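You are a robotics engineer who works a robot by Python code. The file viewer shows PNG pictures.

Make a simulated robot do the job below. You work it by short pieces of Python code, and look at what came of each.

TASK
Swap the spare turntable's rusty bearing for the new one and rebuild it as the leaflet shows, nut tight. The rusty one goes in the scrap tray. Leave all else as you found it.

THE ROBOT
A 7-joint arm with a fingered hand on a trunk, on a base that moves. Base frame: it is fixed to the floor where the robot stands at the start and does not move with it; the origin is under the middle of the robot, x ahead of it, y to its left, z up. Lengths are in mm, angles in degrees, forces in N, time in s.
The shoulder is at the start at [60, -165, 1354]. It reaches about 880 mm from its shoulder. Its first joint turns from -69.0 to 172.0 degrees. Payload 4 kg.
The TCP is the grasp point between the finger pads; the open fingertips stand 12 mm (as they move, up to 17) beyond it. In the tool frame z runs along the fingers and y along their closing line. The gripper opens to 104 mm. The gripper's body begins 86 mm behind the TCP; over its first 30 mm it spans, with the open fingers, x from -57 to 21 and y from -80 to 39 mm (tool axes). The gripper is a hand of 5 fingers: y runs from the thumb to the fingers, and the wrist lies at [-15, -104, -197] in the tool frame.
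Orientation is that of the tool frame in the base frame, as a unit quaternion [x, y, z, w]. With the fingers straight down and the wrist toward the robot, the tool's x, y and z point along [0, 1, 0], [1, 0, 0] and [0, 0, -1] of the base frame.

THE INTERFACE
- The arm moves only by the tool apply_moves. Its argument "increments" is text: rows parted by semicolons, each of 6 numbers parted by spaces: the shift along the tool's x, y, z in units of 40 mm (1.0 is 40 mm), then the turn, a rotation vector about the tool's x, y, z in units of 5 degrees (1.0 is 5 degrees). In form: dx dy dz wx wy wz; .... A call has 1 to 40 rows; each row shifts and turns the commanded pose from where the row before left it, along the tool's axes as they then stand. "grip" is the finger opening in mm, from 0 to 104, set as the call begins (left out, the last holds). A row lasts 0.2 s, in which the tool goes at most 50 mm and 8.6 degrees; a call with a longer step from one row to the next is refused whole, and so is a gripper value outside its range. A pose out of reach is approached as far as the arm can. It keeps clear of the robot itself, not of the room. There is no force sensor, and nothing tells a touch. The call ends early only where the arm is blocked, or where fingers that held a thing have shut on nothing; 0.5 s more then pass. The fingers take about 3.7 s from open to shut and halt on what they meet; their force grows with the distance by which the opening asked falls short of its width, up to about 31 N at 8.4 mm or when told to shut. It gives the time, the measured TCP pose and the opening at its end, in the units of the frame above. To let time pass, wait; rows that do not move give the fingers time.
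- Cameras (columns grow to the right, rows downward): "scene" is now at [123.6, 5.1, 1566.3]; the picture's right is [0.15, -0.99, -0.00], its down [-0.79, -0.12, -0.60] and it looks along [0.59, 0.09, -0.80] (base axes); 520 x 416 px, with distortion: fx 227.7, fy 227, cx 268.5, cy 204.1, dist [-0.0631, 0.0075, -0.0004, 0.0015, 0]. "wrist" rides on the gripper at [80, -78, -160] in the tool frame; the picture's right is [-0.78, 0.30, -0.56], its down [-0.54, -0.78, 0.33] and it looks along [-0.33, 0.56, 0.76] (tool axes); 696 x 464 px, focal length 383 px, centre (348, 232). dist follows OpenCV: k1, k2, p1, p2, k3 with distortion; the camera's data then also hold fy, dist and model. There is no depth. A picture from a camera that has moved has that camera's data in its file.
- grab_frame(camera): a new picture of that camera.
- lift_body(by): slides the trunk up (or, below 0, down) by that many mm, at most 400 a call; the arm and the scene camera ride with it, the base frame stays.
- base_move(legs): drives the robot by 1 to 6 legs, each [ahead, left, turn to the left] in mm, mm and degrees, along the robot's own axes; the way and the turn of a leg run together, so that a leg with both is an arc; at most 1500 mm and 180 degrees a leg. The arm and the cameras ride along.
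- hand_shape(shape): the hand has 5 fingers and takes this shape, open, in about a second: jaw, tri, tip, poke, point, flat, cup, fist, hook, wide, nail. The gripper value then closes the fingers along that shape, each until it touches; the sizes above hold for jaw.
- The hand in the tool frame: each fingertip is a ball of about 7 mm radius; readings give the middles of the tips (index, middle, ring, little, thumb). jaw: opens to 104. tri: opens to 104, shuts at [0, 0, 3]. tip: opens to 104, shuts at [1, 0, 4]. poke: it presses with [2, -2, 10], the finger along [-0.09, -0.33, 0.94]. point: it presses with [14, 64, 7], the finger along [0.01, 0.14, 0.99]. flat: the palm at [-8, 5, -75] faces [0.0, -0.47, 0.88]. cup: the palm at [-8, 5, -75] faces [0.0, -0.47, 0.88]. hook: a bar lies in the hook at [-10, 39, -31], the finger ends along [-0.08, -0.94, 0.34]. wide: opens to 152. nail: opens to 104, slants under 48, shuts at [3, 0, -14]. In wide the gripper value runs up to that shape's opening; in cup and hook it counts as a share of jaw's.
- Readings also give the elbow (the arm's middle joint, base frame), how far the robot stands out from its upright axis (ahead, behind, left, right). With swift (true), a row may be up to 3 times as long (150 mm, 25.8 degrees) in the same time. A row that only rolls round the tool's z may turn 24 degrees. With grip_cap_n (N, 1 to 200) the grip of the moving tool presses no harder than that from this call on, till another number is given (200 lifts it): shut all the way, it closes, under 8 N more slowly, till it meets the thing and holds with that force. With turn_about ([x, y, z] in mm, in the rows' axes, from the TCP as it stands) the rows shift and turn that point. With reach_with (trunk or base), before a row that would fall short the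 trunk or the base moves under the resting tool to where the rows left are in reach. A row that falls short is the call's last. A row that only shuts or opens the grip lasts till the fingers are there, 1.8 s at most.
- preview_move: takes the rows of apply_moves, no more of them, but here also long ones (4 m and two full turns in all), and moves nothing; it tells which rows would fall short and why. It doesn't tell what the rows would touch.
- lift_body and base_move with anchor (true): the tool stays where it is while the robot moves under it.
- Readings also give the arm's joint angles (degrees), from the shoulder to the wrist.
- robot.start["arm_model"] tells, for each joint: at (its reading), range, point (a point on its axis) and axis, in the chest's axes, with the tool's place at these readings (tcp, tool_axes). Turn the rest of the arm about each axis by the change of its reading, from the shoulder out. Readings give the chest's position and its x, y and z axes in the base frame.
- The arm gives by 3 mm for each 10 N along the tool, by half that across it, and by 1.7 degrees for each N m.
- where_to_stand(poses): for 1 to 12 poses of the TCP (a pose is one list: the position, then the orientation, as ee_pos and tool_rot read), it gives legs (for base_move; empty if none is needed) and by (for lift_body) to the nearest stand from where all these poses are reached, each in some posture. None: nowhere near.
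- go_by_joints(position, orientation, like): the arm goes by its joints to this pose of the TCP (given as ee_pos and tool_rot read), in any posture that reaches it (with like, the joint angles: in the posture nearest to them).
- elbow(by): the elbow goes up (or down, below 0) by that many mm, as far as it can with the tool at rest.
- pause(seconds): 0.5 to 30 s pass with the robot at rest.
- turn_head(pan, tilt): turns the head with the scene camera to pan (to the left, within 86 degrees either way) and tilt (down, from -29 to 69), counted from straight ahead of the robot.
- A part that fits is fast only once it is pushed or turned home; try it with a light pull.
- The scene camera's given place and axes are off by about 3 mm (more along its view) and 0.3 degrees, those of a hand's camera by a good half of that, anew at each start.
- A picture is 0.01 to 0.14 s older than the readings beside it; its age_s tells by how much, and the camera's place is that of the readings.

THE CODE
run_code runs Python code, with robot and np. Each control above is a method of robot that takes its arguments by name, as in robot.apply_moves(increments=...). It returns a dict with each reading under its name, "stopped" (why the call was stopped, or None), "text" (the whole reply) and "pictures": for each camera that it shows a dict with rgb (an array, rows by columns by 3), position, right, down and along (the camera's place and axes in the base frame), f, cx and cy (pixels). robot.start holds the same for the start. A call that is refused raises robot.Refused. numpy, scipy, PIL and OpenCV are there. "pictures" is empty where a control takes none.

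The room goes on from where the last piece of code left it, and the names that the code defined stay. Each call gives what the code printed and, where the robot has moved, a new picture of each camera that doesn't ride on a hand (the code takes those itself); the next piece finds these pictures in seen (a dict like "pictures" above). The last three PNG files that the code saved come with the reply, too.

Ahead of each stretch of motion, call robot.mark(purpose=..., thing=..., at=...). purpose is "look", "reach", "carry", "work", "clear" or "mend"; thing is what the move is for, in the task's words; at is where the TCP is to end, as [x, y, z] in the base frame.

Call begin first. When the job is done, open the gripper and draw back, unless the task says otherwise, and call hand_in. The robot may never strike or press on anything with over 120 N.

Request:
begin()

```text
The code runs in /workdir/runs/start0.
time_s: 0.0
ee_pos: [338.3, -441.0, 1178.2]
tool_rot: [0.707, 0.707, 0.0, 0.0]
opening: 103.4
shape: jaw
fingertips: [[5.8, 58.1, 2.9], [-10.7, 59.3, 3.3], [-28.6, 58.9, 0.4], [-42.8, 57.5, -19.4], [-0.4, -59.4, 2.9]]
joint angles: [-30.6, 54.0, 61.8, 126.2, 73.7, -90.0, 3.4]
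elbow: [-24.8, -452.1, 1187.5]
trunk travel left (down, up): [-849.0, 61.0]
robot x, y, heading: [1.7, -0.2, -0.1]
stands out: [414.0, 240.0, 240.0, 526.0]
chest position: [-0.8, -4.5, 1354.5]
chest axes: [[1.0, 0.0, -0.0004], [0.0, 1.0, 0.0039], [0.0004, -0.0039, 1.0]]
head pan, tilt: [8.7, 53.3]
at 0 s; pictures: scene
```

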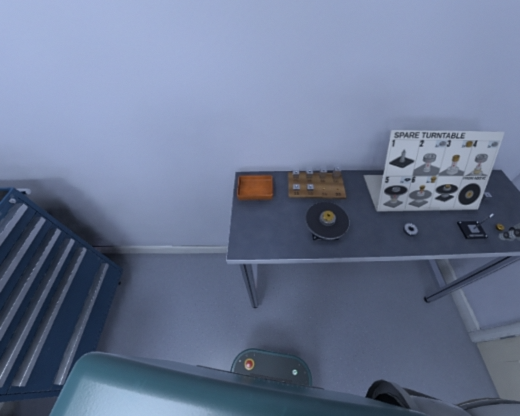

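```python
from PIL import Image
import cv2, json
print({k:v for k,v in robot.start.items() if k not in('pictures','text')})
p=robot.start['pictures']['scene']
print({k:v for k,v in p.items() if k!='rgb'})
def save(p,name,box=None,s=1):
    im=Image.fromarray(p['rgb'] if isinstance(p,dict) else p)
    if box: im=im.crop(box)
    if s!=1: im=im.resize((int(im.width*s),int(im.height*s)),Image.LANCZOS)
    im.save(name)
save(p,'a.png',(220,115,520,275),5)
w=robot.grab_frame(camera='wrist')
print(w['text'])
save(w['pictures']['wrist'],'w.png',None,1.5)
```

```text
{'stopped': None, 'time_s': 0.0, 'ee_pos': [338.3, -441.0, 1178.2], 'tool_rot': [0.707, 0.707, 0.0, 0.0], 'opening': 103.4, 'shape': 'jaw', 'fingertips': [[5.8, 58.1, 2.9], [-10.7, 59.3, 3.3], [-28.6, 58.9, 0.4], [-42.8, 57.5, -19.4], [-0.4, -59.4, 2.9]], 'joint angles': [-30.6, 54.0, 61.8, 126.2, 73.7, -90.0, 3.4], 'elbow': [-24.8, -452.1, 1187.5], 'trunk travel left (down, up)': [-849.0, 61.0], 'robot x, y, heading': [1.7, -0.2, -0.1], 'stands out': [414.0, 240.0, 240.0, 526.0], 'chest position': [-0.8, -4.5, 1354.5], 'chest axes': [[1.0, 0.0, -0.0004], [0.0, 1.0, 0.0039], [0.0004, -0.0039, 1.0]], 'head pan, tilt': [8.7, 53.3], 'arm_model': {'at': [-30.59, 54.04, 61.83, 126.23, 73.75, -89.98, 3.36], 'range': [[-66.0, 170.0], [-23.0, 147.0], [-147.0, 147.0], [2.0, 144.0], [-164.0, 164.0], [-115.0, 115.0], [-172.0, 172.0]], 'point': [[59.4, -89.7, 0.3], [59.4, -159.7, 0.6], [29.0, -242.5, -50.7], [-26.7, -445.9, -162.8], [59.2, -458.6, -104.9], [232.6, -444.9, 25.8], [265.7, -445.2, -18.1]], 'axis': [[0.0, -1.0, 0.0039], [-0.8611, 0.002, 0.5085], [-0.2986, -0.8114, -0.5025], [-0.5647, -0.2742, 0.7784], [0.7971, 0.0632, 0.6005], [0.0473, -0.998, 0.0423], [0.6022, -0.0053, -0.7983]], 'slides': [False, False, False, False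, False, False, False], 'tcp': [337.2, -431.2, -171.5], 'tool_axes': [[-0.0005, 1.0, -0.0071], [1.0, 0.0005, 0.0005], [0.0005, -0.0071, -1.0]]}}
{'position': array([ 123.6,    5.1, 1566.3]), 'right': array([ 0.1516, -0.9884, -0.0039]), 'down': array([-0.7933, -0.1193, -0.5971]), 'along': array([ 0.5897,  0.0936, -0.8022]), 'f': 227.7, 'cx': 268.5, 'cy': 204.1, 'fy': 227.0, 'dist': array([-0.0631,  0.0075, -0.0004,  0.0015,  0.    ]), 'model': 'radial', 'age_s': 0.042}
taken
at 0 s; pictures: a.png, w.png
```

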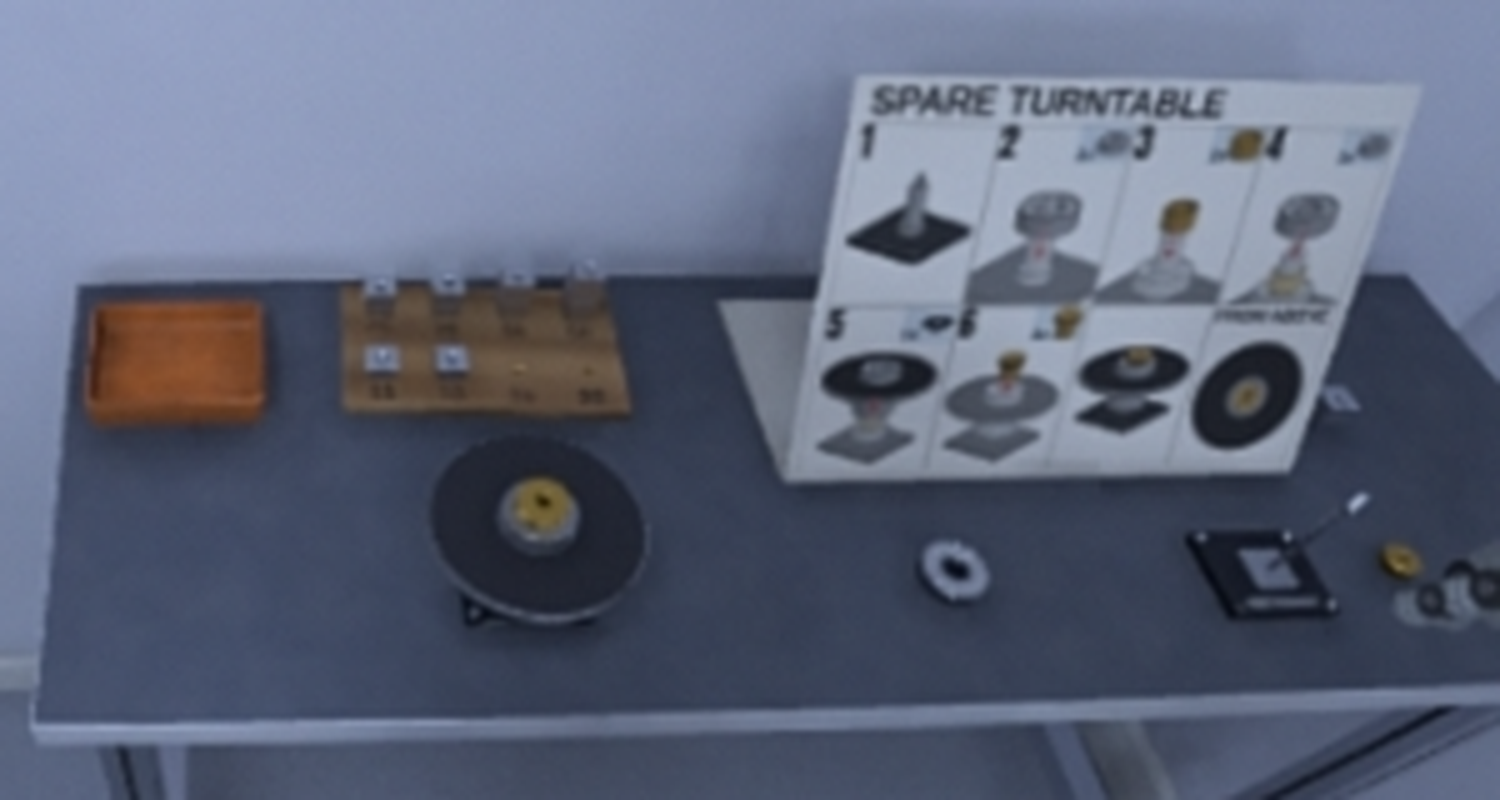

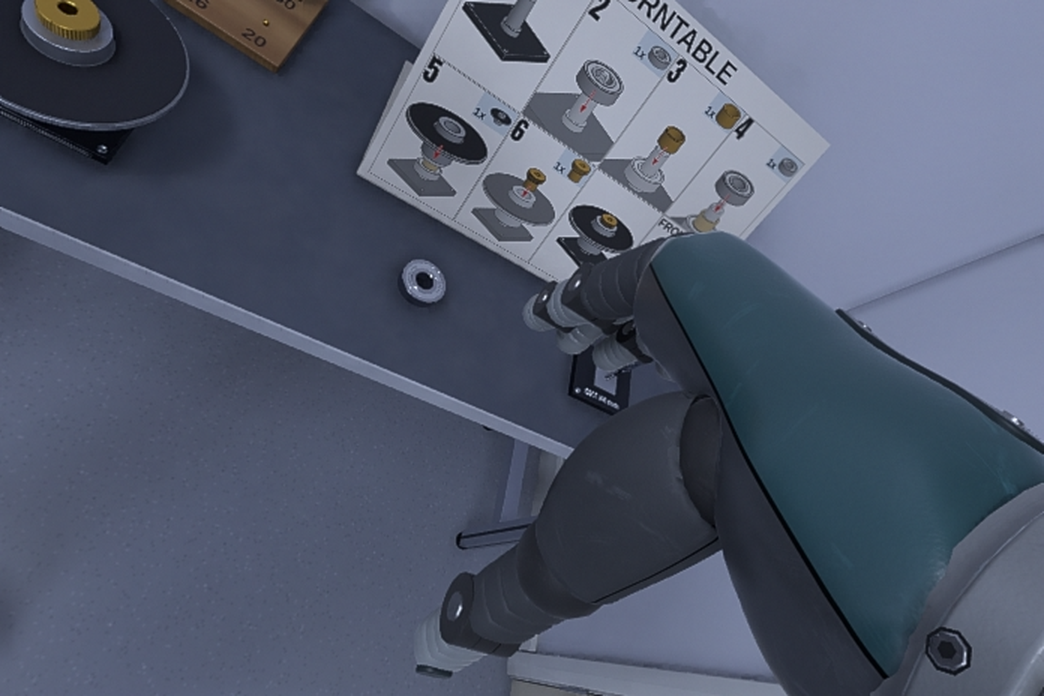

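```python
from scipy.spatial.transform import Rotation as R
W0=w['pictures']['wrist']; S0=p
print({k:v for k,v in W0.items() if k!='rgb'})
def ray(p,u,v):
    if 'dist' in p and p['dist'] is not None:
        K=np.array([[p['f'],0,p['cx']],[0,p.get('fy',p['f']),p['cy']],[0,0,1]])
        x,y=cv2.undistortPoints(np.array([[[u,v]]],float),K,np.array(p['dist'],float))[0,0]
    else:
        x=(u-p['cx'])/p['f'];y=(v-p['cy'])/p['f']
    d=np.array(p['along'])+x*np.array(p['right'])+y*np.array(p['down'])
    return np.array(p['position'],float),d/np.linalg.norm(d)
def onz(p,u,v,z):
    o,d=ray(p,u,v); return o+d*(z-o[2])/d[2]
def proj(p,P):
    P=np.atleast_2d(np.array(P,float))-np.array(p['position'])
    c=np.stack([P@p['right'],P@p['down'],P@p['along']],1)
    if 'dist' in p and p['dist'] is not None:
        K=np.array([[p['f'],0,p['cx']],[0,p.get('fy',p['f']),p['cy']],[0,0,1]])
        return cv2.projectPoints(c,np.zeros(3),np.zeros(3),K,np.array(p['dist'],float))[0][:,0]
    return np.stack([p['cx']+p['f']*c[:,0]/c[:,2],p['cy']+p['f']*c[:,1]/c[:,2]],1)
def tri(obs):
    A=np.zeros((3,3));b=np.zeros(3);rs=[]
    for p,u,v in obs:
        o,d=ray(p,u,v);M=np.eye(3)-np.outer(d,d);A+=M;b+=M@o;rs.append((o,M))
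    X=np.linalg.solve(A,b)
    return X,[round(float(np.linalg.norm(M@(X-o))),2) for o,M in rs]
np.set_printoptions(precision=2,suppress=True)
print('nut',tri([(S0,220+542/5,115+501/5),(W0,67/1.5,7/1.5)]))
print('newb',tri([(S0,220+955/5,115+569/5),(W0,424/1.5,281/1.5)]))
print('leaflet bl',tri([(S0,220+785/5,115+482/5),(W0,358/1.5,174/1.5)]))
print('board corner',tri([(S0,220+631/5,115+412/5),(W0,277/1.5,67/1.5)]))
save(W0,'a.png',(230,0,560,200),4.5)
save(W0,'b.png',(0,0,230,150),5)
```

```text
{'position': array([ 260.3, -360.3, 1339.3]), 'right': array([ 0.2972, -0.7762,  0.5561]), 'down': array([-0.7768, -0.5352, -0.3318]), 'along': array([ 0.5552, -0.3334, -0.762 ]), 'f': 383.4, 'cx': 348.0, 'cy': 232.0, 'age_s': 0.024}
nut (array([ 567.03, -124.72,  942.9 ]), [0.88, 0.88])
newb (array([ 606.85, -441.14,  862.65]), [0.12, 0.12])
leaflet bl (array([ 676.72, -330.63,  853.17]), [1.31, 1.31])
board corner (array([ 721.46, -212.41,  860.97]), [0.58, 0.58])
at 0 s; pictures: a.png, b.png
```

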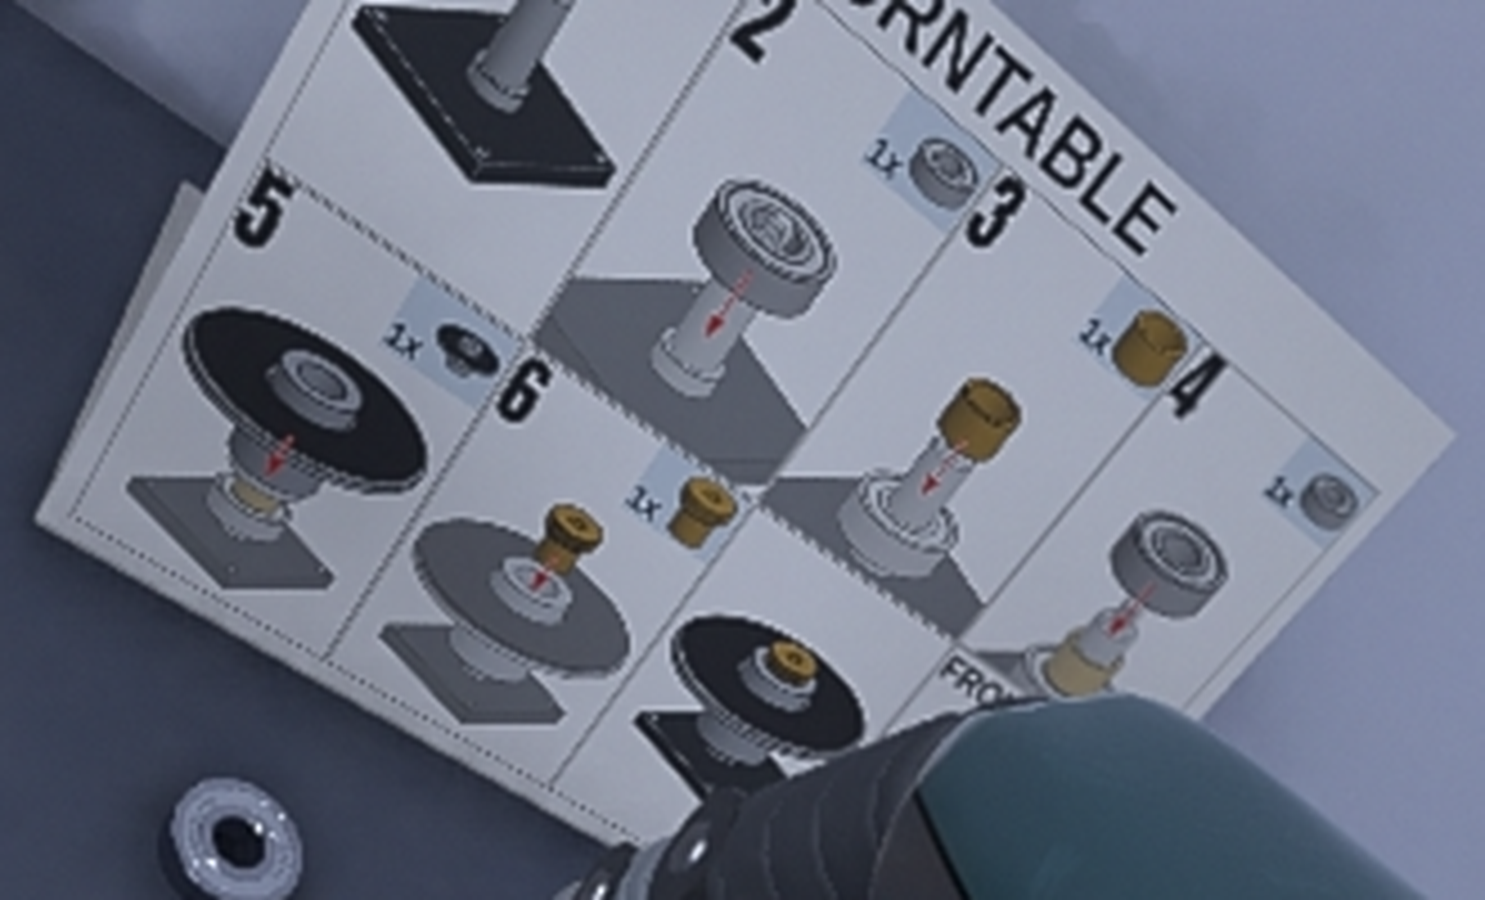

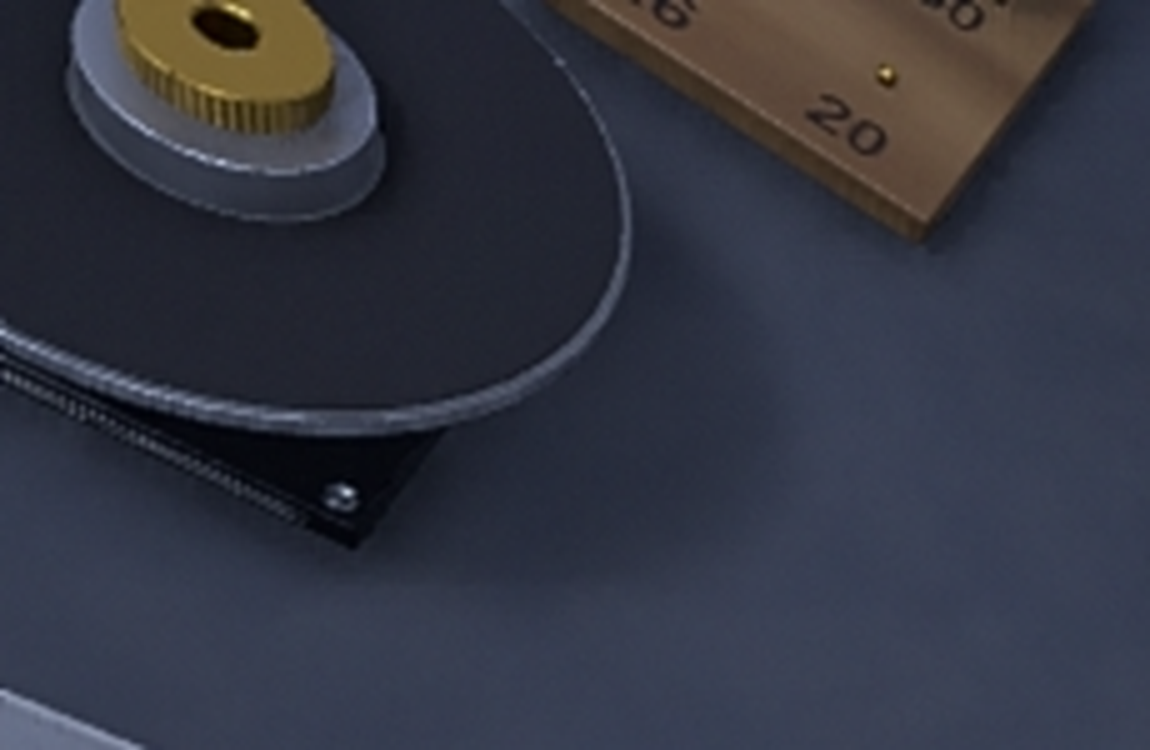

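```python
def ortho(p,z,x0,x1,y0,y1,s=2,name='o.png',grid=50,gain=1.0):
    xs=np.arange(x1,x0,-1/s);ys=np.arange(y1,y0,-1/s)
    X,Y=np.meshgrid(xs,ys,indexing='ij')
    P=np.stack([X.ravel(),Y.ravel(),np.full(X.size,z)],1)-np.array(p['position'])
    c=np.stack([P@p['right'],P@p['down'],P@p['along']],1)
    x=c[:,0]/c[:,2];y=c[:,1]/c[:,2]
    if 'dist' in p:
        k1,k2,p1,p2,k3=p['dist'];r2=x*x+y*y;f=1+k1*r2+k2*r2*r2
        x,y=x*f+2*p1*x*y+p2*(r2+2*x*x),y*f+p1*(r2+2*y*y)+2*p2*x*y
    u=(p['cx']+p['f']*x).reshape(X.shape).astype(np.float32);v=(p['cy']+p.get('fy',p['f'])*y).reshape(X.shape).astype(np.float32)
    im=cv2.remap(p['rgb'],u,v,cv2.INTER_CUBIC)
    im=np.clip(im.astype(float)*gain,0,255).astype(np.uint8)
    if grid:
        ov=im.copy()
        for gx in np.arange(np.ceil(x0/grid)*grid,x1,grid):
            r=int(round((x1-gx)*s));cv2.line(ov,(0,r),(im.shape[1],r),(0,255,0),1)
        for gy in np.arange(np.ceil(y0/grid)*grid,y1,grid):
            c_=int(round((y1-gy)*s));cv2.line(ov,(c_,0),(c_,im.shape[0]),(0,255,0),1)
        im=cv2.addWeighted(im,0.75,ov,0.25,0)
        for gx in np.arange(np.ceil(x0/grid)*grid,x1,grid):
            cv2.putText(im,str(int(gx)),(2,int((x1-gx)*s)-2),0,0.4,(255,255,0),1)
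        for gy in np.arange(np.ceil(y0/grid)*grid,y1,grid):
            cv2.putText(im,str(int(gy)),(int((y1-gy)*s)+2,12),0,0.4,(255,255,0),1)
    if name: Image.fromarray(im).save(name)
    return im
ortho(S0,850,450,900,-1000,250,1.2,'a.png',gain=1.3)
ortho(W0,943,480,660,-230,-30,5,'b.png',10,gain=1.5)
ortho(S0,943,470,660,-230,-30,5,'c.png',10,gain=1.5)
```

```text
at 0 s; pictures: a.png, b.png, c.png
```

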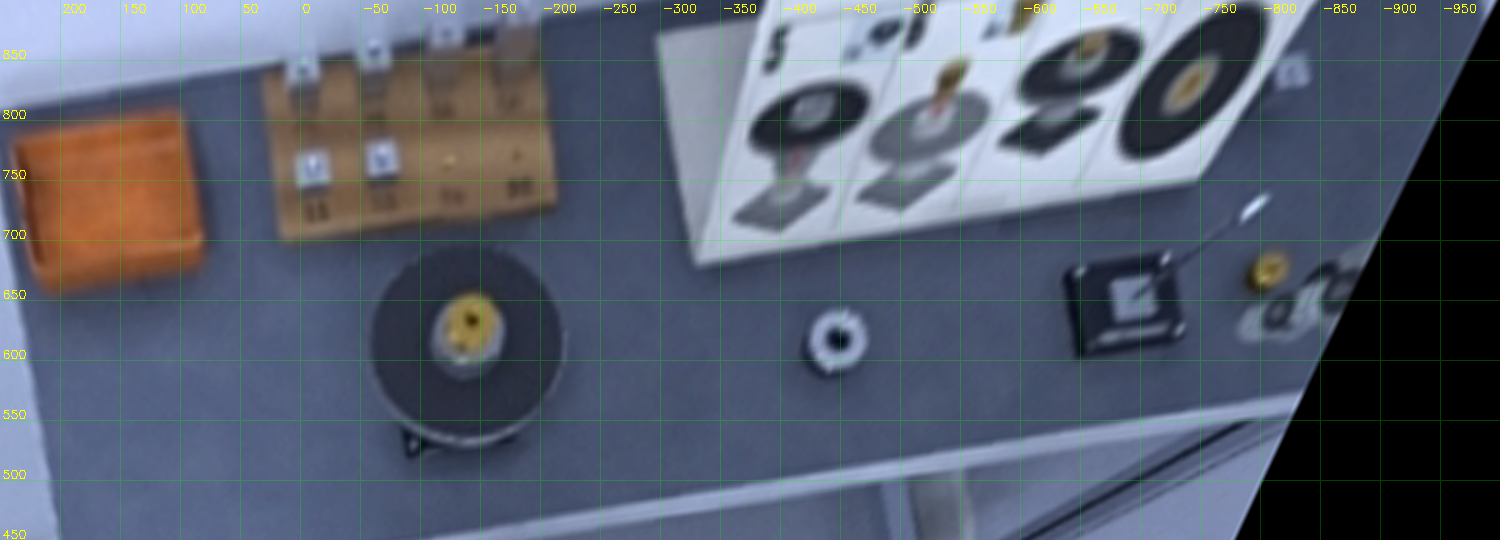

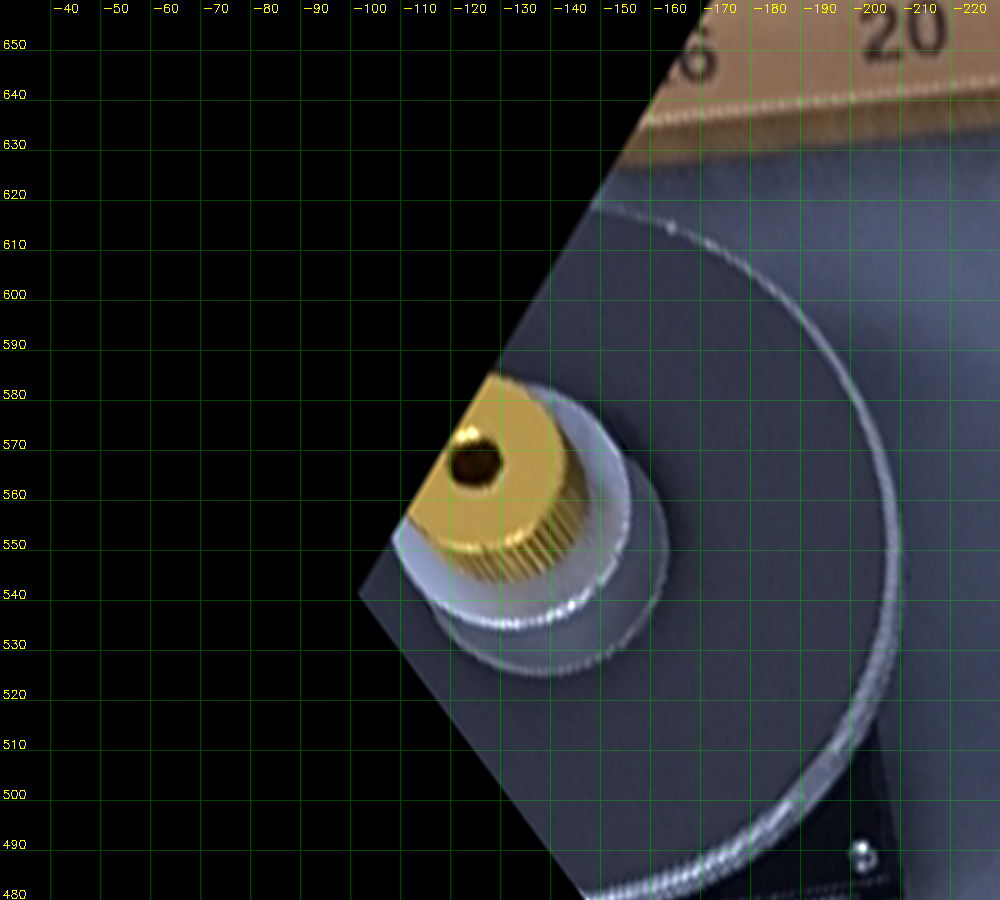

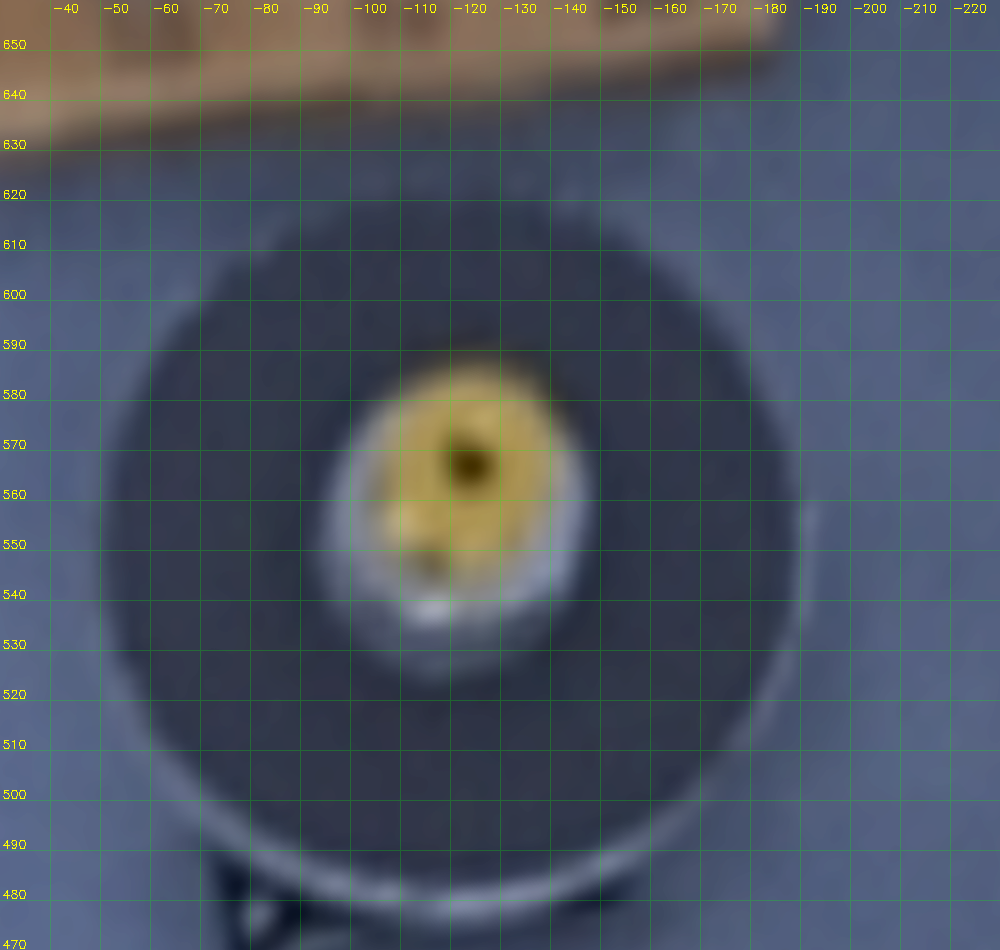

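```python
R0=R.from_matrix(np.array([[0,1,0],[1,0,0],[0,0,-1]]).T)
def Ry(yaw): return R.from_euler('z',yaw,degrees=True)*R0   # yaw: ccw seen from above
last=robot.start
def pose(r=None):
    r=r or last
    return np.array(r['ee_pos'],float),R.from_quat(r['tool_rot'])
def rows_between(p0,r0,p1,r1):
    d=r0.inv().apply(p1-p0)/40; w_=np.degrees((r0.inv()*r1).as_rotvec())/5
    return ' '.join('%.5f'%x for x in list(d)+list(w_))
def rows_from(ps):
    return '; '.join(rows_between(*ps[i],*ps[i+1]) for i in range(len(ps)-1))
p0,r0=pose()
AX=np.array([567.3,-125.0])
for sg in (1,-1):
    ps=[(p0,r0),(np.array([*AX,1000]),Ry(0)),(np.array([*AX,940]),Ry(0))]+[(np.array([*AX,940]),Ry(sg*a)) for a in range(15,300,15)]
    r=robot.preview_move(increments=rows_from(ps)); print(sg,r['text'])
```

```text
1 would fall short: row 16, 17, 18, 19, 20, 21 (row 16: joint 7 at its end (1 is at the shoulder); short by 2.0 mm and 9.0 degrees; another posture of the arm reaches the last pose; with reach_with the robot looks for a place from which the rows are in reach)
fingertips at the last pose, as now bent (base frame): [[587.0, -178.0, 938.0], [571.0, -183.0, 937.0], [555.0, -187.0, 941.0], [540.0, -189.0, 960.0], [551.0, -66.0, 939.0]]
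-1 would fall short: row 15, 16, 17, 18, 19, 20, 21 (row 15: joint 7 at its end (1 is at the shoulder); short by 1.0 mm and 11.0 degrees; another posture of the arm reaches the last pose; with reach_with the robot looks for a place from which the rows are in reach)
fingertips at the last pose, as now bent (base frame): [[576.0, -65.0, 938.0], [592.0, -69.0, 937.0], [609.0, -73.0, 941.0], [623.0, -79.0, 960.0], [551.0, -180.0, 939.0]]
at 0 s; pictures: scene
```

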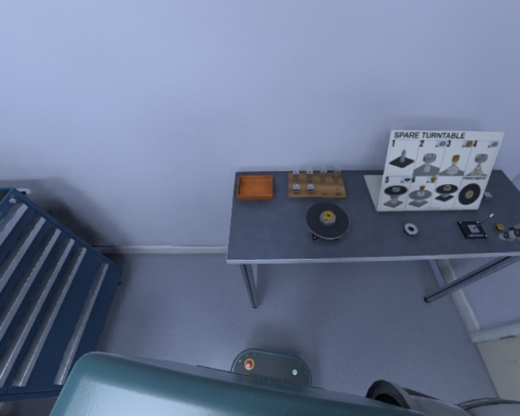

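```python
from scipy.spatial.transform import Slerp
LOG=[]
def yaw_of(r):
    y=r.apply([0,1,0]); return np.degrees(np.arctan2(y[1],y[0]))
def show(r):
    p_,r_=pose(r); z=r_.apply([0,0,1])
    print('t',r['time_s'],'pos',p_,'yaw %.1f'%yaw_of(r_),'tilt',np.degrees(z[:2]),'open',r['opening'],'stopped',r['stopped'])
    print('   tips',r['fingertips'],'q',r['joint angles'])
def upd(r):
    global last
    last=r;LOG.append({k:v for k,v in r.items() if k!='pictures'});show(r);return r
def wrist():
    return robot.grab_frame(camera='wrist')['pictures']['wrist']
def scene():
    return robot.grab_frame(camera='scene')['pictures']['scene']
def plan(way,step=30,astep=8.0,ease=True,blend=0):
    # way: list of [x,y,z,yaw]; returns resampled list, corners rounded
    way=[np.array(a,float) for a in way]
    pts=[way[0]]
    for i in range(1,len(way)-1):
        a,b,c=way[i-1],way[i],way[i+1]
        la=np.linalg.norm((a-b)[:3]);lc=np.linalg.norm((c-b)[:3])
        if blend>0 and la>1 and lc>1:
            A=b+(a-b)*min(blend/la,.5);C=b+(c-b)*min(blend/lc,.5)
            for t in np.linspace(0,1,9): pts.append((1-t)**2*A+2*t*(1-t)*b+t*t*C)
        else: pts.append(b)
    pts.append(way[-1]);pts=np.array(pts)
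    d=np.diff(pts,axis=0);c=np.maximum(np.linalg.norm(d[:,:3],axis=1)/step,np.abs(d[:,3])/astep)+1e-9
    s=np.r_[0,np.cumsum(c)];L=s[-1]
    n=max(1,int(np.ceil(L-1e-6)))
    wts=np.ones(n)
    if ease and L>1.5:
        n=int(np.ceil(L+1));wts=np.ones(n);wts[0]=wts[-1]=.5
    t=np.cumsum(wts)/wts.sum()*L
    return [np.array([np.interp(x,s,pts[:,k]) for k in range(4)]) for x in t]
CMD=np.array([*pose()[0],0.0]); CR=pose()[1]
def run(pts,**kw):
    global CMD,CR
    r=None
    for i in range(0,len(pts),40):
        ch=pts[i:i+40]
        ps=[(CMD[:3],CR)]+[(np.array(a[:3],float),Ry(a[3])) for a in ch]
        r=robot.apply_moves(increments=rows_from(ps),**kw)
        CMD=np.array(ch[-1],float);CR=Ry(CMD[3]);upd(r)
        print('   cmd',CMD,'err',pose()[0]-CMD[:3])
        if r['stopped']: print(r['text']);break
    return r
def go(*way,step=30,astep=8.0,blend=0,ease=True,**kw):
    return run(plan([CMD]+list(way),step,astep,ease,blend),**kw)
robot.mark(purpose='reach',thing='nut',at=[567,-125,943])
r=upd(robot.hand_shape(shape='tri'))
r=go([545,-170,1030,-70],grip=62)
print(r['text']); print(r['pictures'].keys())
W1=wrist();save(W1,'w.png',None,2)
```

```text
t 0.9 pos [ 338.3 -439.5 1177.9] yaw -0.0 tilt [0.08 0.08] open 101.9 stopped None
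   tips [[9.1, 58.8, 3.4], [-8.9, 58.9, 3.8], [-24.2, -7.0, -52.9], [-37.5, -9.2, -55.6], [-0.4, -59.4, 2.9]] q [-30.6, 54.0, 61.9, 126.3, 73.8, -90.1, 3.3]
t 5.2 pos [ 544.  -167.2 1030.5] yaw -70.1 tilt [0.19 0.27] open 62.2 stopped None
   tips [[8.3, 38.1, 4.4], [-9.2, 38.0, 4.5], [-24.9, -7.8, -55.3], [-37.0, -7.7, -60.9], [-0.3, -38.4, 2.6]] q [61.4, 34.5, -73.2, 99.3, 36.4, -115.8, 122.8]
   cmd [ 545. -170. 1030.  -70.] err [-1.   2.8  0.5]
time_s: 5.2
ee_pos: [544.0, -167.2, 1030.5]
tool_rot: [0.985, 0.173, 0.002, -0.002]
opening: 62.2
shape: tri
fingertips: [[8.3, 38.1, 4.4], [-9.2, 38.0, 4.5], [-24.9, -7.8, -55.3], [-37.0, -7.7, -60.9], [-0.3, -38.4, 2.6]]
joint angles: [61.4, 34.5, -73.2, 99.3, 36.4, -115.8, 122.8]
elbow: [317.4, -341.6, 1220.8]
joints allow a turn about the tool's z of: [50.0, -280.0]
trunk travel left (down, up): [-849.0, 61.0]
robot x, y, heading: [1.7, -0.2, -0.1]
stands out: [582.0, 240.0, 240.0, 418.0]
chest position: [3.7, -3.8, 1354.1]
chest axes: [[1.0, 0.0, -0.0027], [0.0, 1.0, 0.0022], [0.0027, -0.0022, 1.0]]
head pan, tilt: [8.7, 53.3]
dict_keys([])
at 5 s; pictures: scene, w.png
```

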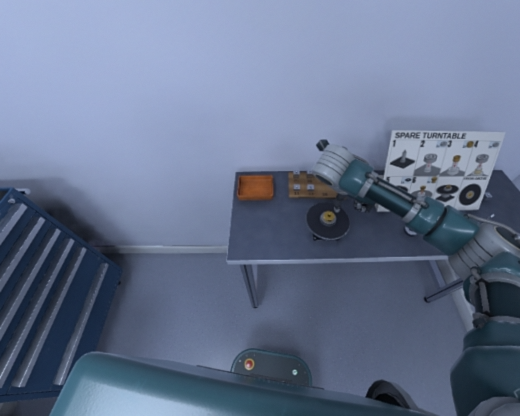

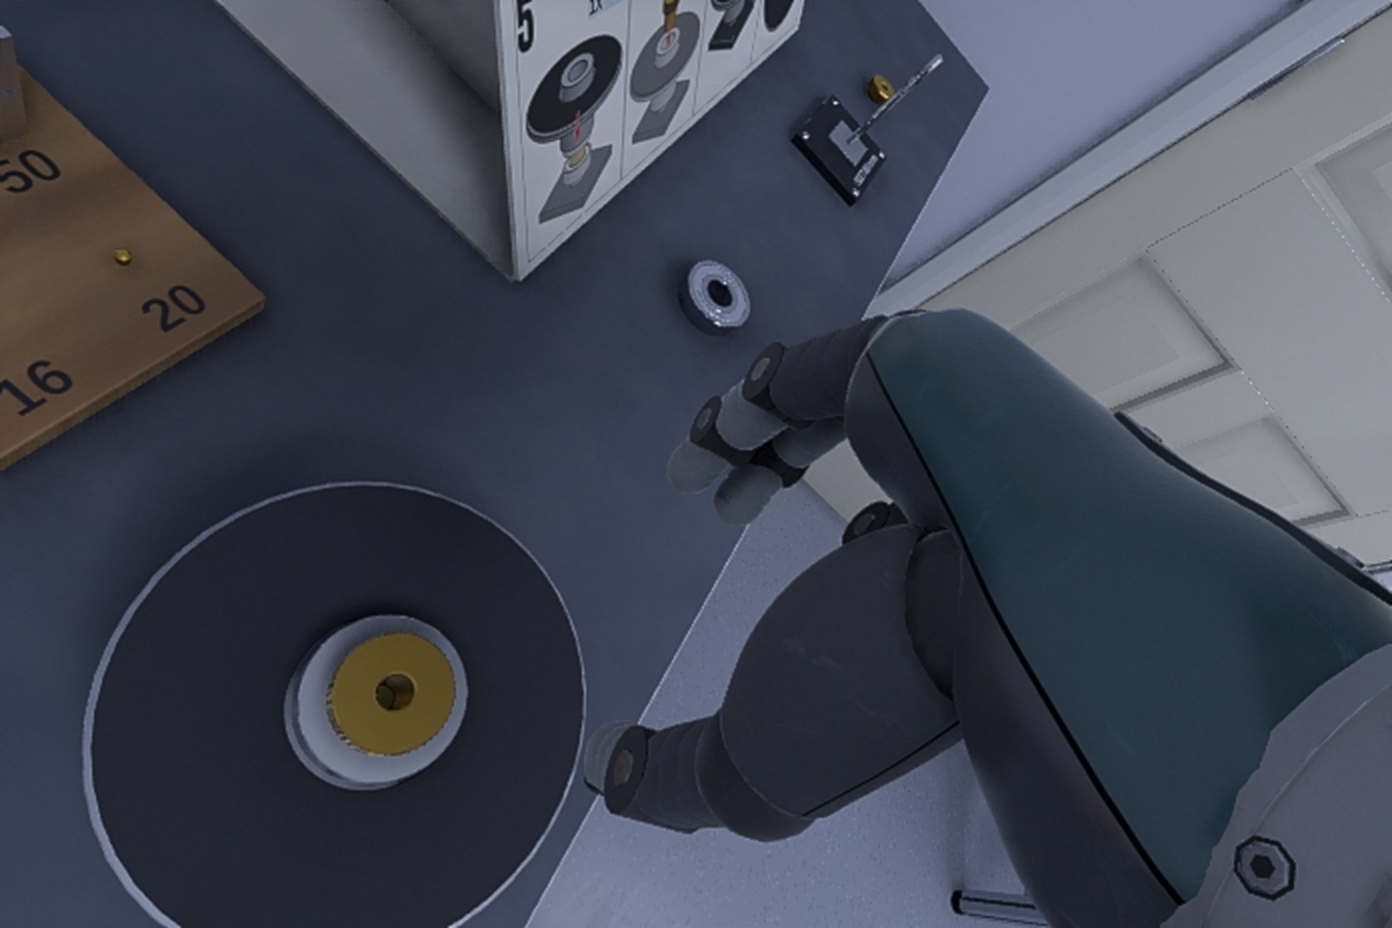

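```python
from scipy.optimize import least_squares
from scipy.ndimage import map_coordinates, gaussian_filter
print(tri([(W0,67/1.5,7/1.5),(W1,395/2-.25,692/2-.25)]))
print(tri([(S0,220+542/5-.4,115+501/5-.4),(W0,225/5-.4,22/5-.4),(W1,395/2-.25,692/2-.25)]))
print('newb',tri([(W0,424/1.5,281/1.5),(W1,720/2,293/2)]))
print('leaf',tri([(W0,358/1.5,174/1.5),(W1,517/2,280/2)]))
def circ(c,r,n=90,a0=0,a1=360):
    a=np.radians(np.linspace(a0,a1,n));return np.stack([c[0]+r*np.cos(a),c[1]+r*np.sin(a),np.full(n,c[2])],1)
def overlay(p,circs,name,box=None,s=6,gain=1.6,pts=(),pad=15):
    if box is None:
        uv=np.vstack([proj(p,circ(c[:3],c[3])) for c in circs]);box=[int(uv[:,0].min()-pad),int(uv[:,1].min()-pad),int(uv[:,0].max()+pad),int(uv[:,1].max()+pad)]
    im=Image.fromarray(np.clip(p['rgb']*float(gain),0,255).astype(np.uint8)).crop(box)
    im=np.array(im.resize((int(im.width*s),int(im.height*s)),Image.BICUBIC))
    cols=[(255,0,0),(0,255,0),(0,255,255),(255,0,255),(255,255,0),(255,128,0)]
    for i,c in enumerate(circs):
        uv=(proj(p,circ(c[:3],c[3],60))+.5-box[:2])*s
        for u,v in uv: cv2.circle(im,(int(u),int(v)),1,cols[i%6],-1)
    for P in pts:
        u,v=(proj(p,P)[0]+.5-box[:2])*s;cv2.drawMarker(im,(int(u),int(v)),(255,255,0),0,10,1)
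    Image.fromarray(im).save(name);return box
def edgepts(p,c,r,rng=2.0,a0=0,a1=360,n=60,sign=0,chan=None):
    img=p['rgb'].astype(float)
    g=img.mean(2) if chan is None else chan(img)
    g=gaussian_filter(g,0.6)
    out=[];t=np.linspace(-rng,rng,41)
    for a in np.radians(np.linspace(a0,a1,n,endpoint=False)):
        P=np.stack([c[0]+(r+t)*np.cos(a),c[1]+(r+t)*np.sin(a),np.full(len(t),c[2])],1)
        uv=proj(p,P)
        if uv.min()<1 or uv[:,0].max()>g.shape[1]-2 or uv[:,1].max()>g.shape[0]-2: continue
        v=map_coordinates(g,[uv[:,1],uv[:,0]],order=3,prefilter=False);d=np.gradient(v)
        d=np.abs(d) if sign==0 else d*sign
        k=np.argmax(d)
        if 0<k<len(t)-1: out.append(uv[k])
    return np.array(out)
def fitc(p,uv,z,r=None,c0=None):
    P=np.array([onz(p,u,v,z) for u,v in uv])[:,:2]
    c0=P.mean(0) if c0 is None else np.array(c0[:2],float)
    if r is None:
        s=least_squares(lambda x:np.linalg.norm(P-x[:2],axis=1)-x[2],[*c0,np.linalg.norm(P-c0,axis=1).mean()],loss='cauchy',f_scale=.2)
        return s.x,np.median(np.abs(s.fun))
    s=least_squares(lambda x:np.linalg.norm(P-x[:2],axis=1)-r,c0,loss='cauchy',f_scale=.2)
    return np.r_[s.x,r],np.median(np.abs(s.fun))
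def fitmulti(obs,c,r):
    rays=[ray(p,u,v) for p,uv in obs for u,v in uv];O=np.array([a for a,b in rays]);D=np.array([b for a,b in rays])
    def f(x):
        P=O+D*((x[2]-O[:,2])/D[:,2])[:,None];return np.linalg.norm(P[:,:2]-x[:2],axis=1)-x[3]
    s=least_squares(f,[*c,r],loss='cauchy',f_scale=.3);return s.x,np.median(np.abs(s.fun))
ortho(W1,943,520,620,-175,-75,9,'a.png',10,gain=1.7)
print({k:v for k,v in W1.items() if k!='rgb'})
tips=[pose()[0]+pose()[1].apply(t) for t in last['fingertips']]
overlay(W1,[],'b.png',box=[260,150,480,430],s=4,pts=tips+[pose()[0]])
```

```text
(array([ 569.41, -124.7 ,  942.23]), [0.97, 0.97])
(array([ 569.33, -124.2 ,  941.81]), [1.14, 0.78, 1.48])
newb (array([ 606.83, -441.52,  864.78]), [1.27, 1.27])
leaf (array([ 679.73, -331.24,  853.16]), [1.11, 1.11])
{'position': array([ 594.1,  -65.8, 1192.2]), 'right': array([-0.63, -0.54,  0.55]), 'down': array([-0.77,  0.55, -0.33]), 'along': array([-0.12, -0.63, -0.76]), 'f': 383.4, 'cx': 348.0, 'cy': 232.0, 'age_s': 0.039}
at 5 s; pictures: a.png, b.png
```

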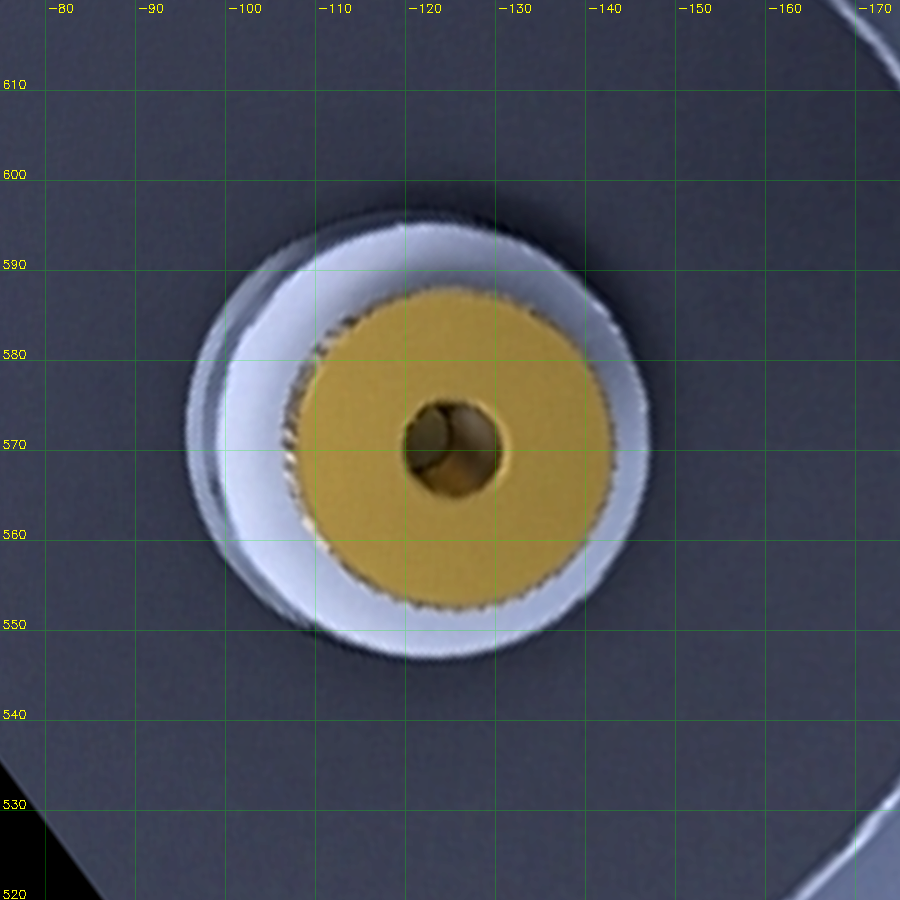

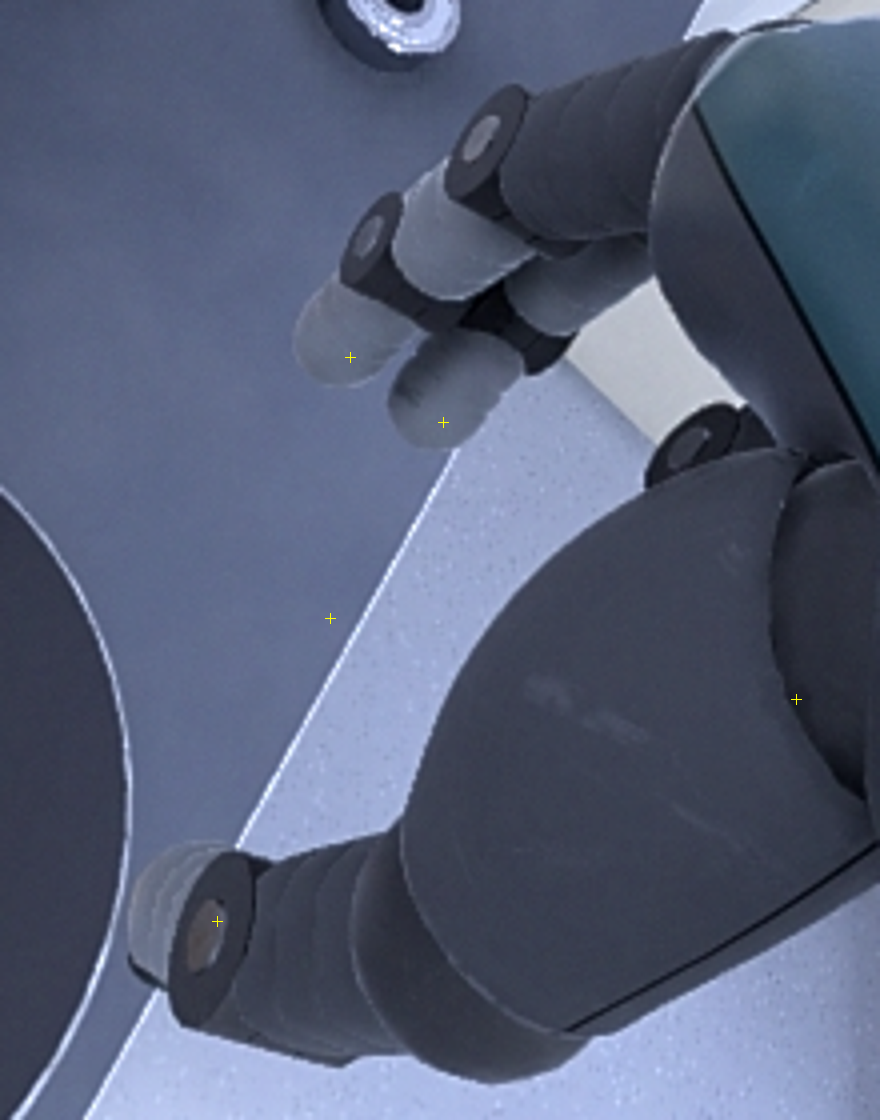

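```python
def tag(p,r=None):
    r=r or last
    p['tcp']=np.array(r['ee_pos']);p['rot']=R.from_quat(r['tool_rot']);p['tips']=np.array(r['fingertips']);p['cmd']=CMD.copy();p['read']={k:v for k,v in r.items() if k!='pictures'};return p
tag(W0,robot.start);W0['cmd']=np.array([*W0['tcp'],0]);tag(W1)
def wrist():
    return tag(robot.grab_frame(camera='wrist')['pictures']['wrist'])
r=go([569,-125,975,-105])
W2=wrist();save(W2,'w.png',None,2)
AM=robot.start['arm_model']
def fk(r):
    q=np.array(r['joint angles'])-AM['at'];P=np.array(AM['tcp']);M=np.array(AM['tool_axes']).T
    for i in range(6,-1,-1):
        a=np.array(AM['axis'][i]);Q=R.from_rotvec(a/np.linalg.norm(a)*np.radians(q[i]));P=Q.apply(P-AM['point'][i])+AM['point'][i];M=Q.as_matrix()@M
    C=np.array(r['chest axes']).T
    return C@P+r['chest position'],R.from_matrix(C@M)
for W in (W0,W1,W2):
    print(W['rot'].inv().apply(W['position']-W['tcp']),np.round(W['rot'].inv().apply([W['right'],W['down'],W['along']]),4).tolist(),'fk',fk(W['read'])[0]-W['tcp'])
print(r['text'])
ortho(W2,942,520,620,-175,-75,9,'a.png',10,gain=1.7)
```

```text
t 6.8 pos [ 568.5 -121.8  975.1] yaw -104.9 tilt [0.13 0.1 ] open 62.2 stopped None
   tips [[8.3, 38.1, 4.4], [-9.2, 38.0, 4.5], [-24.9, -7.8, -55.3], [-37.0, -7.7, -60.9], [-0.3, -38.4, 2.6]] q [66.7, 17.7, -82.7, 68.8, 53.4, -115.5, 153.6]
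   cmd [ 569. -125.  975. -105.] err [-0.5  3.2  0.1]
[  80.7  -78.  -161.1] [[-0.7762, 0.2972, -0.5561], [-0.5352, -0.7768, 0.3318], [-0.3334, 0.5552, 0.762]] fk [-2.13  5.76  2.53]
[  82.4   -78.78 -161.07] [[-0.7744, 0.2958, -0.5592], [-0.5361, -0.7762, 0.3318], [-0.3358, 0.5568, 0.7597]] fk [0.13 3.36 2.03]
[  80.17  -78.38 -161.29] [[-0.7759, 0.2973, -0.5563], [-0.5357, -0.7763, 0.3321], [-0.3331, 0.5558, 0.7617]] fk [-0.39  4.01  2.54]
time_s: 6.8
ee_pos: [568.5, -121.8, 975.1]
tool_rot: [0.992, -0.13, 0.001, -0.001]
opening: 62.2
shape: tri
fingertips: [[8.3, 38.1, 4.4], [-9.2, 38.0, 4.5], [-24.9, -7.8, -55.3], [-37.0, -7.7, -60.9], [-0.3, -38.4, 2.6]]
joint angles: [66.7, 17.7, -82.7, 68.8, 53.4, -115.5, 153.6]
elbow: [363.0, -249.9, 1226.2]
joints allow a turn about the tool's z of: [20.0, -140.0]
trunk travel left (down, up): [-849.0, 61.0]
robot x, y, heading: [1.7, -0.2, -0.1]
stands out: [638.0, 240.0, 240.0, 324.0]
chest position: [4.2, -2.2, 1355.8]
chest axes: [[1.0, 0.0, -0.0032], [0.0, 1.0, 0.0015], [0.0032, -0.0015, 1.0]]
head pan, tilt: [8.7, 53.3]
at 7 s; pictures: scene, w.png, a.png
```

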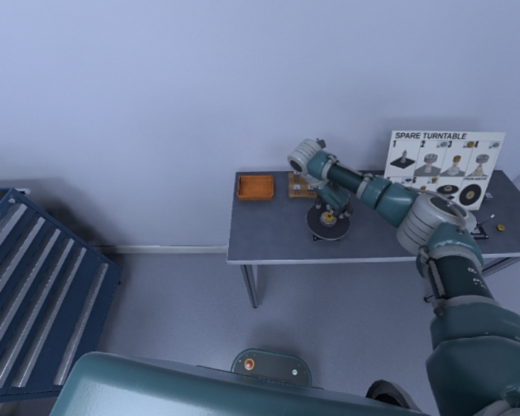

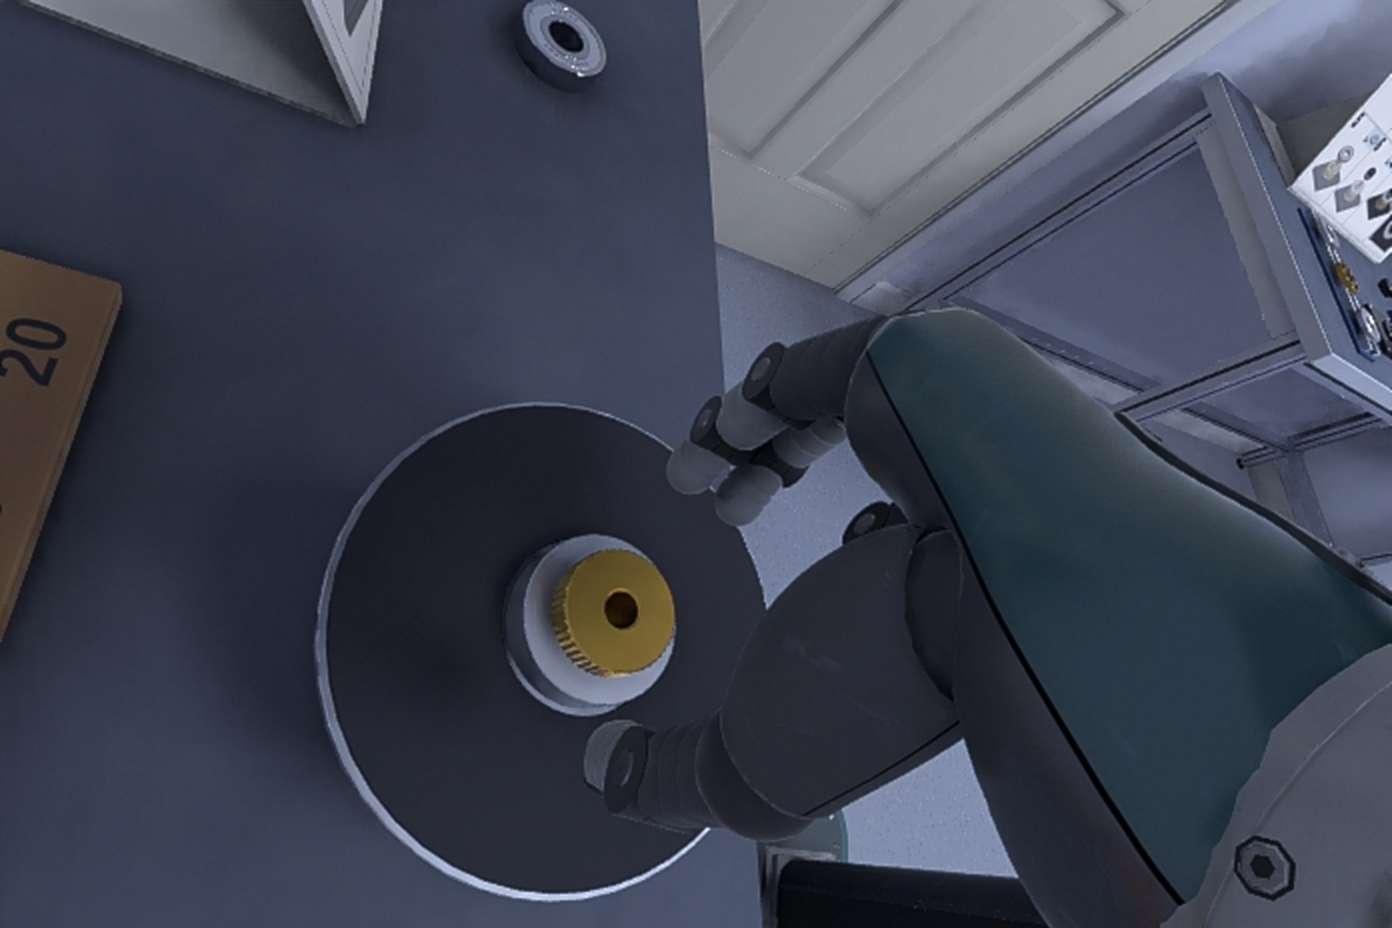

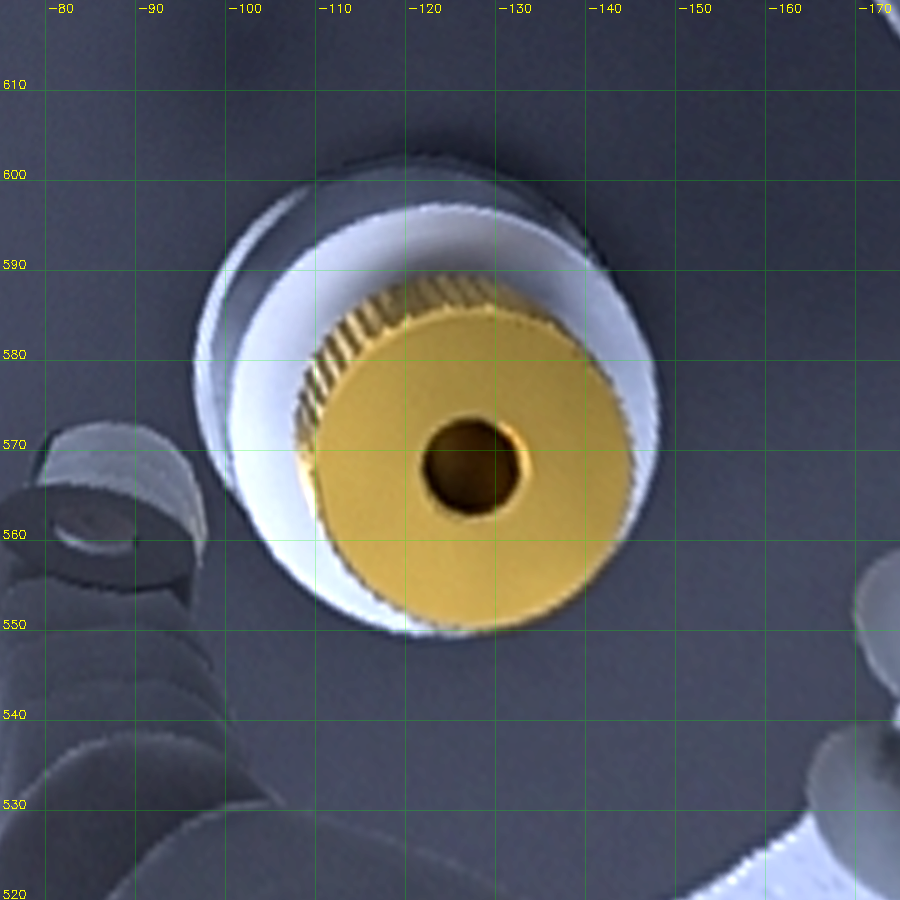

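```python
g=robot.grab_frame(camera='wrist');print({k:v for k,v in g.items() if k!='pictures'})
W2b=tag(g['pictures']['wrist'])
CT=W0['rot'].inv().apply(W0['position']-W0['tcp']);CM=W0['rot'].inv().apply([W0['right'],W0['down'],W0['along']]).T
def tcp_of(W):
    Rw=R.from_matrix(np.array([W['right'],W['down'],W['along']]).T@np.linalg.inv(CM))
    return np.array(W['position'])-Rw.apply(CT),Rw
for W in (W0,W1,W2,W2b):
    t_,r_=tcp_of(W);print(W['position'],t_,yaw_of(r_),np.degrees(r_.apply([0,0,1])[:2]),W['age_s'])
def shift(A,B,box):
    a=A['rgb'].mean(2)[box[1]:box[3],box[0]:box[2]];b=B['rgb'].mean(2)[box[1]:box[3],box[0]:box[2]]
    return cv2.phaseCorrelate(a,b,cv2.createHanningWindow(a.shape[::-1],cv2.CV_64F))
print(shift(W2,W2b,[245,255,345,355]))
S1=scene();print(S1['position'],S1['along'])
```

```text
{'stopped': None, 'text': 'taken', 'taken': ''}
[ 260.3 -360.3 1339.3] [ 338.3 -441.  1178.2] 1.2722218725854067e-14 [-0. -0.] 0.024
[ 594.1  -65.8 1192.2] [ 544.97 -166.38 1030.89] -70.08664006134741 [0.06 0.09] 0.039
[ 665.8  -67.  1136.7] [ 568.08 -121.43  975.34] -104.89911033285993 [0.12 0.07] 0.041
[ 665.8  -67.  1136.7] [ 568.08 -121.43  975.34] -104.89911033285993 [0.12 0.07] 0.041
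((-0.010265209048512247, 0.015528327540273779), 0.9861926046284867)
[ 128.     8.9 1566.8] [ 0.59  0.09 -0.8 ]
at 7 s; pictures: none, as the robot has not moved
```

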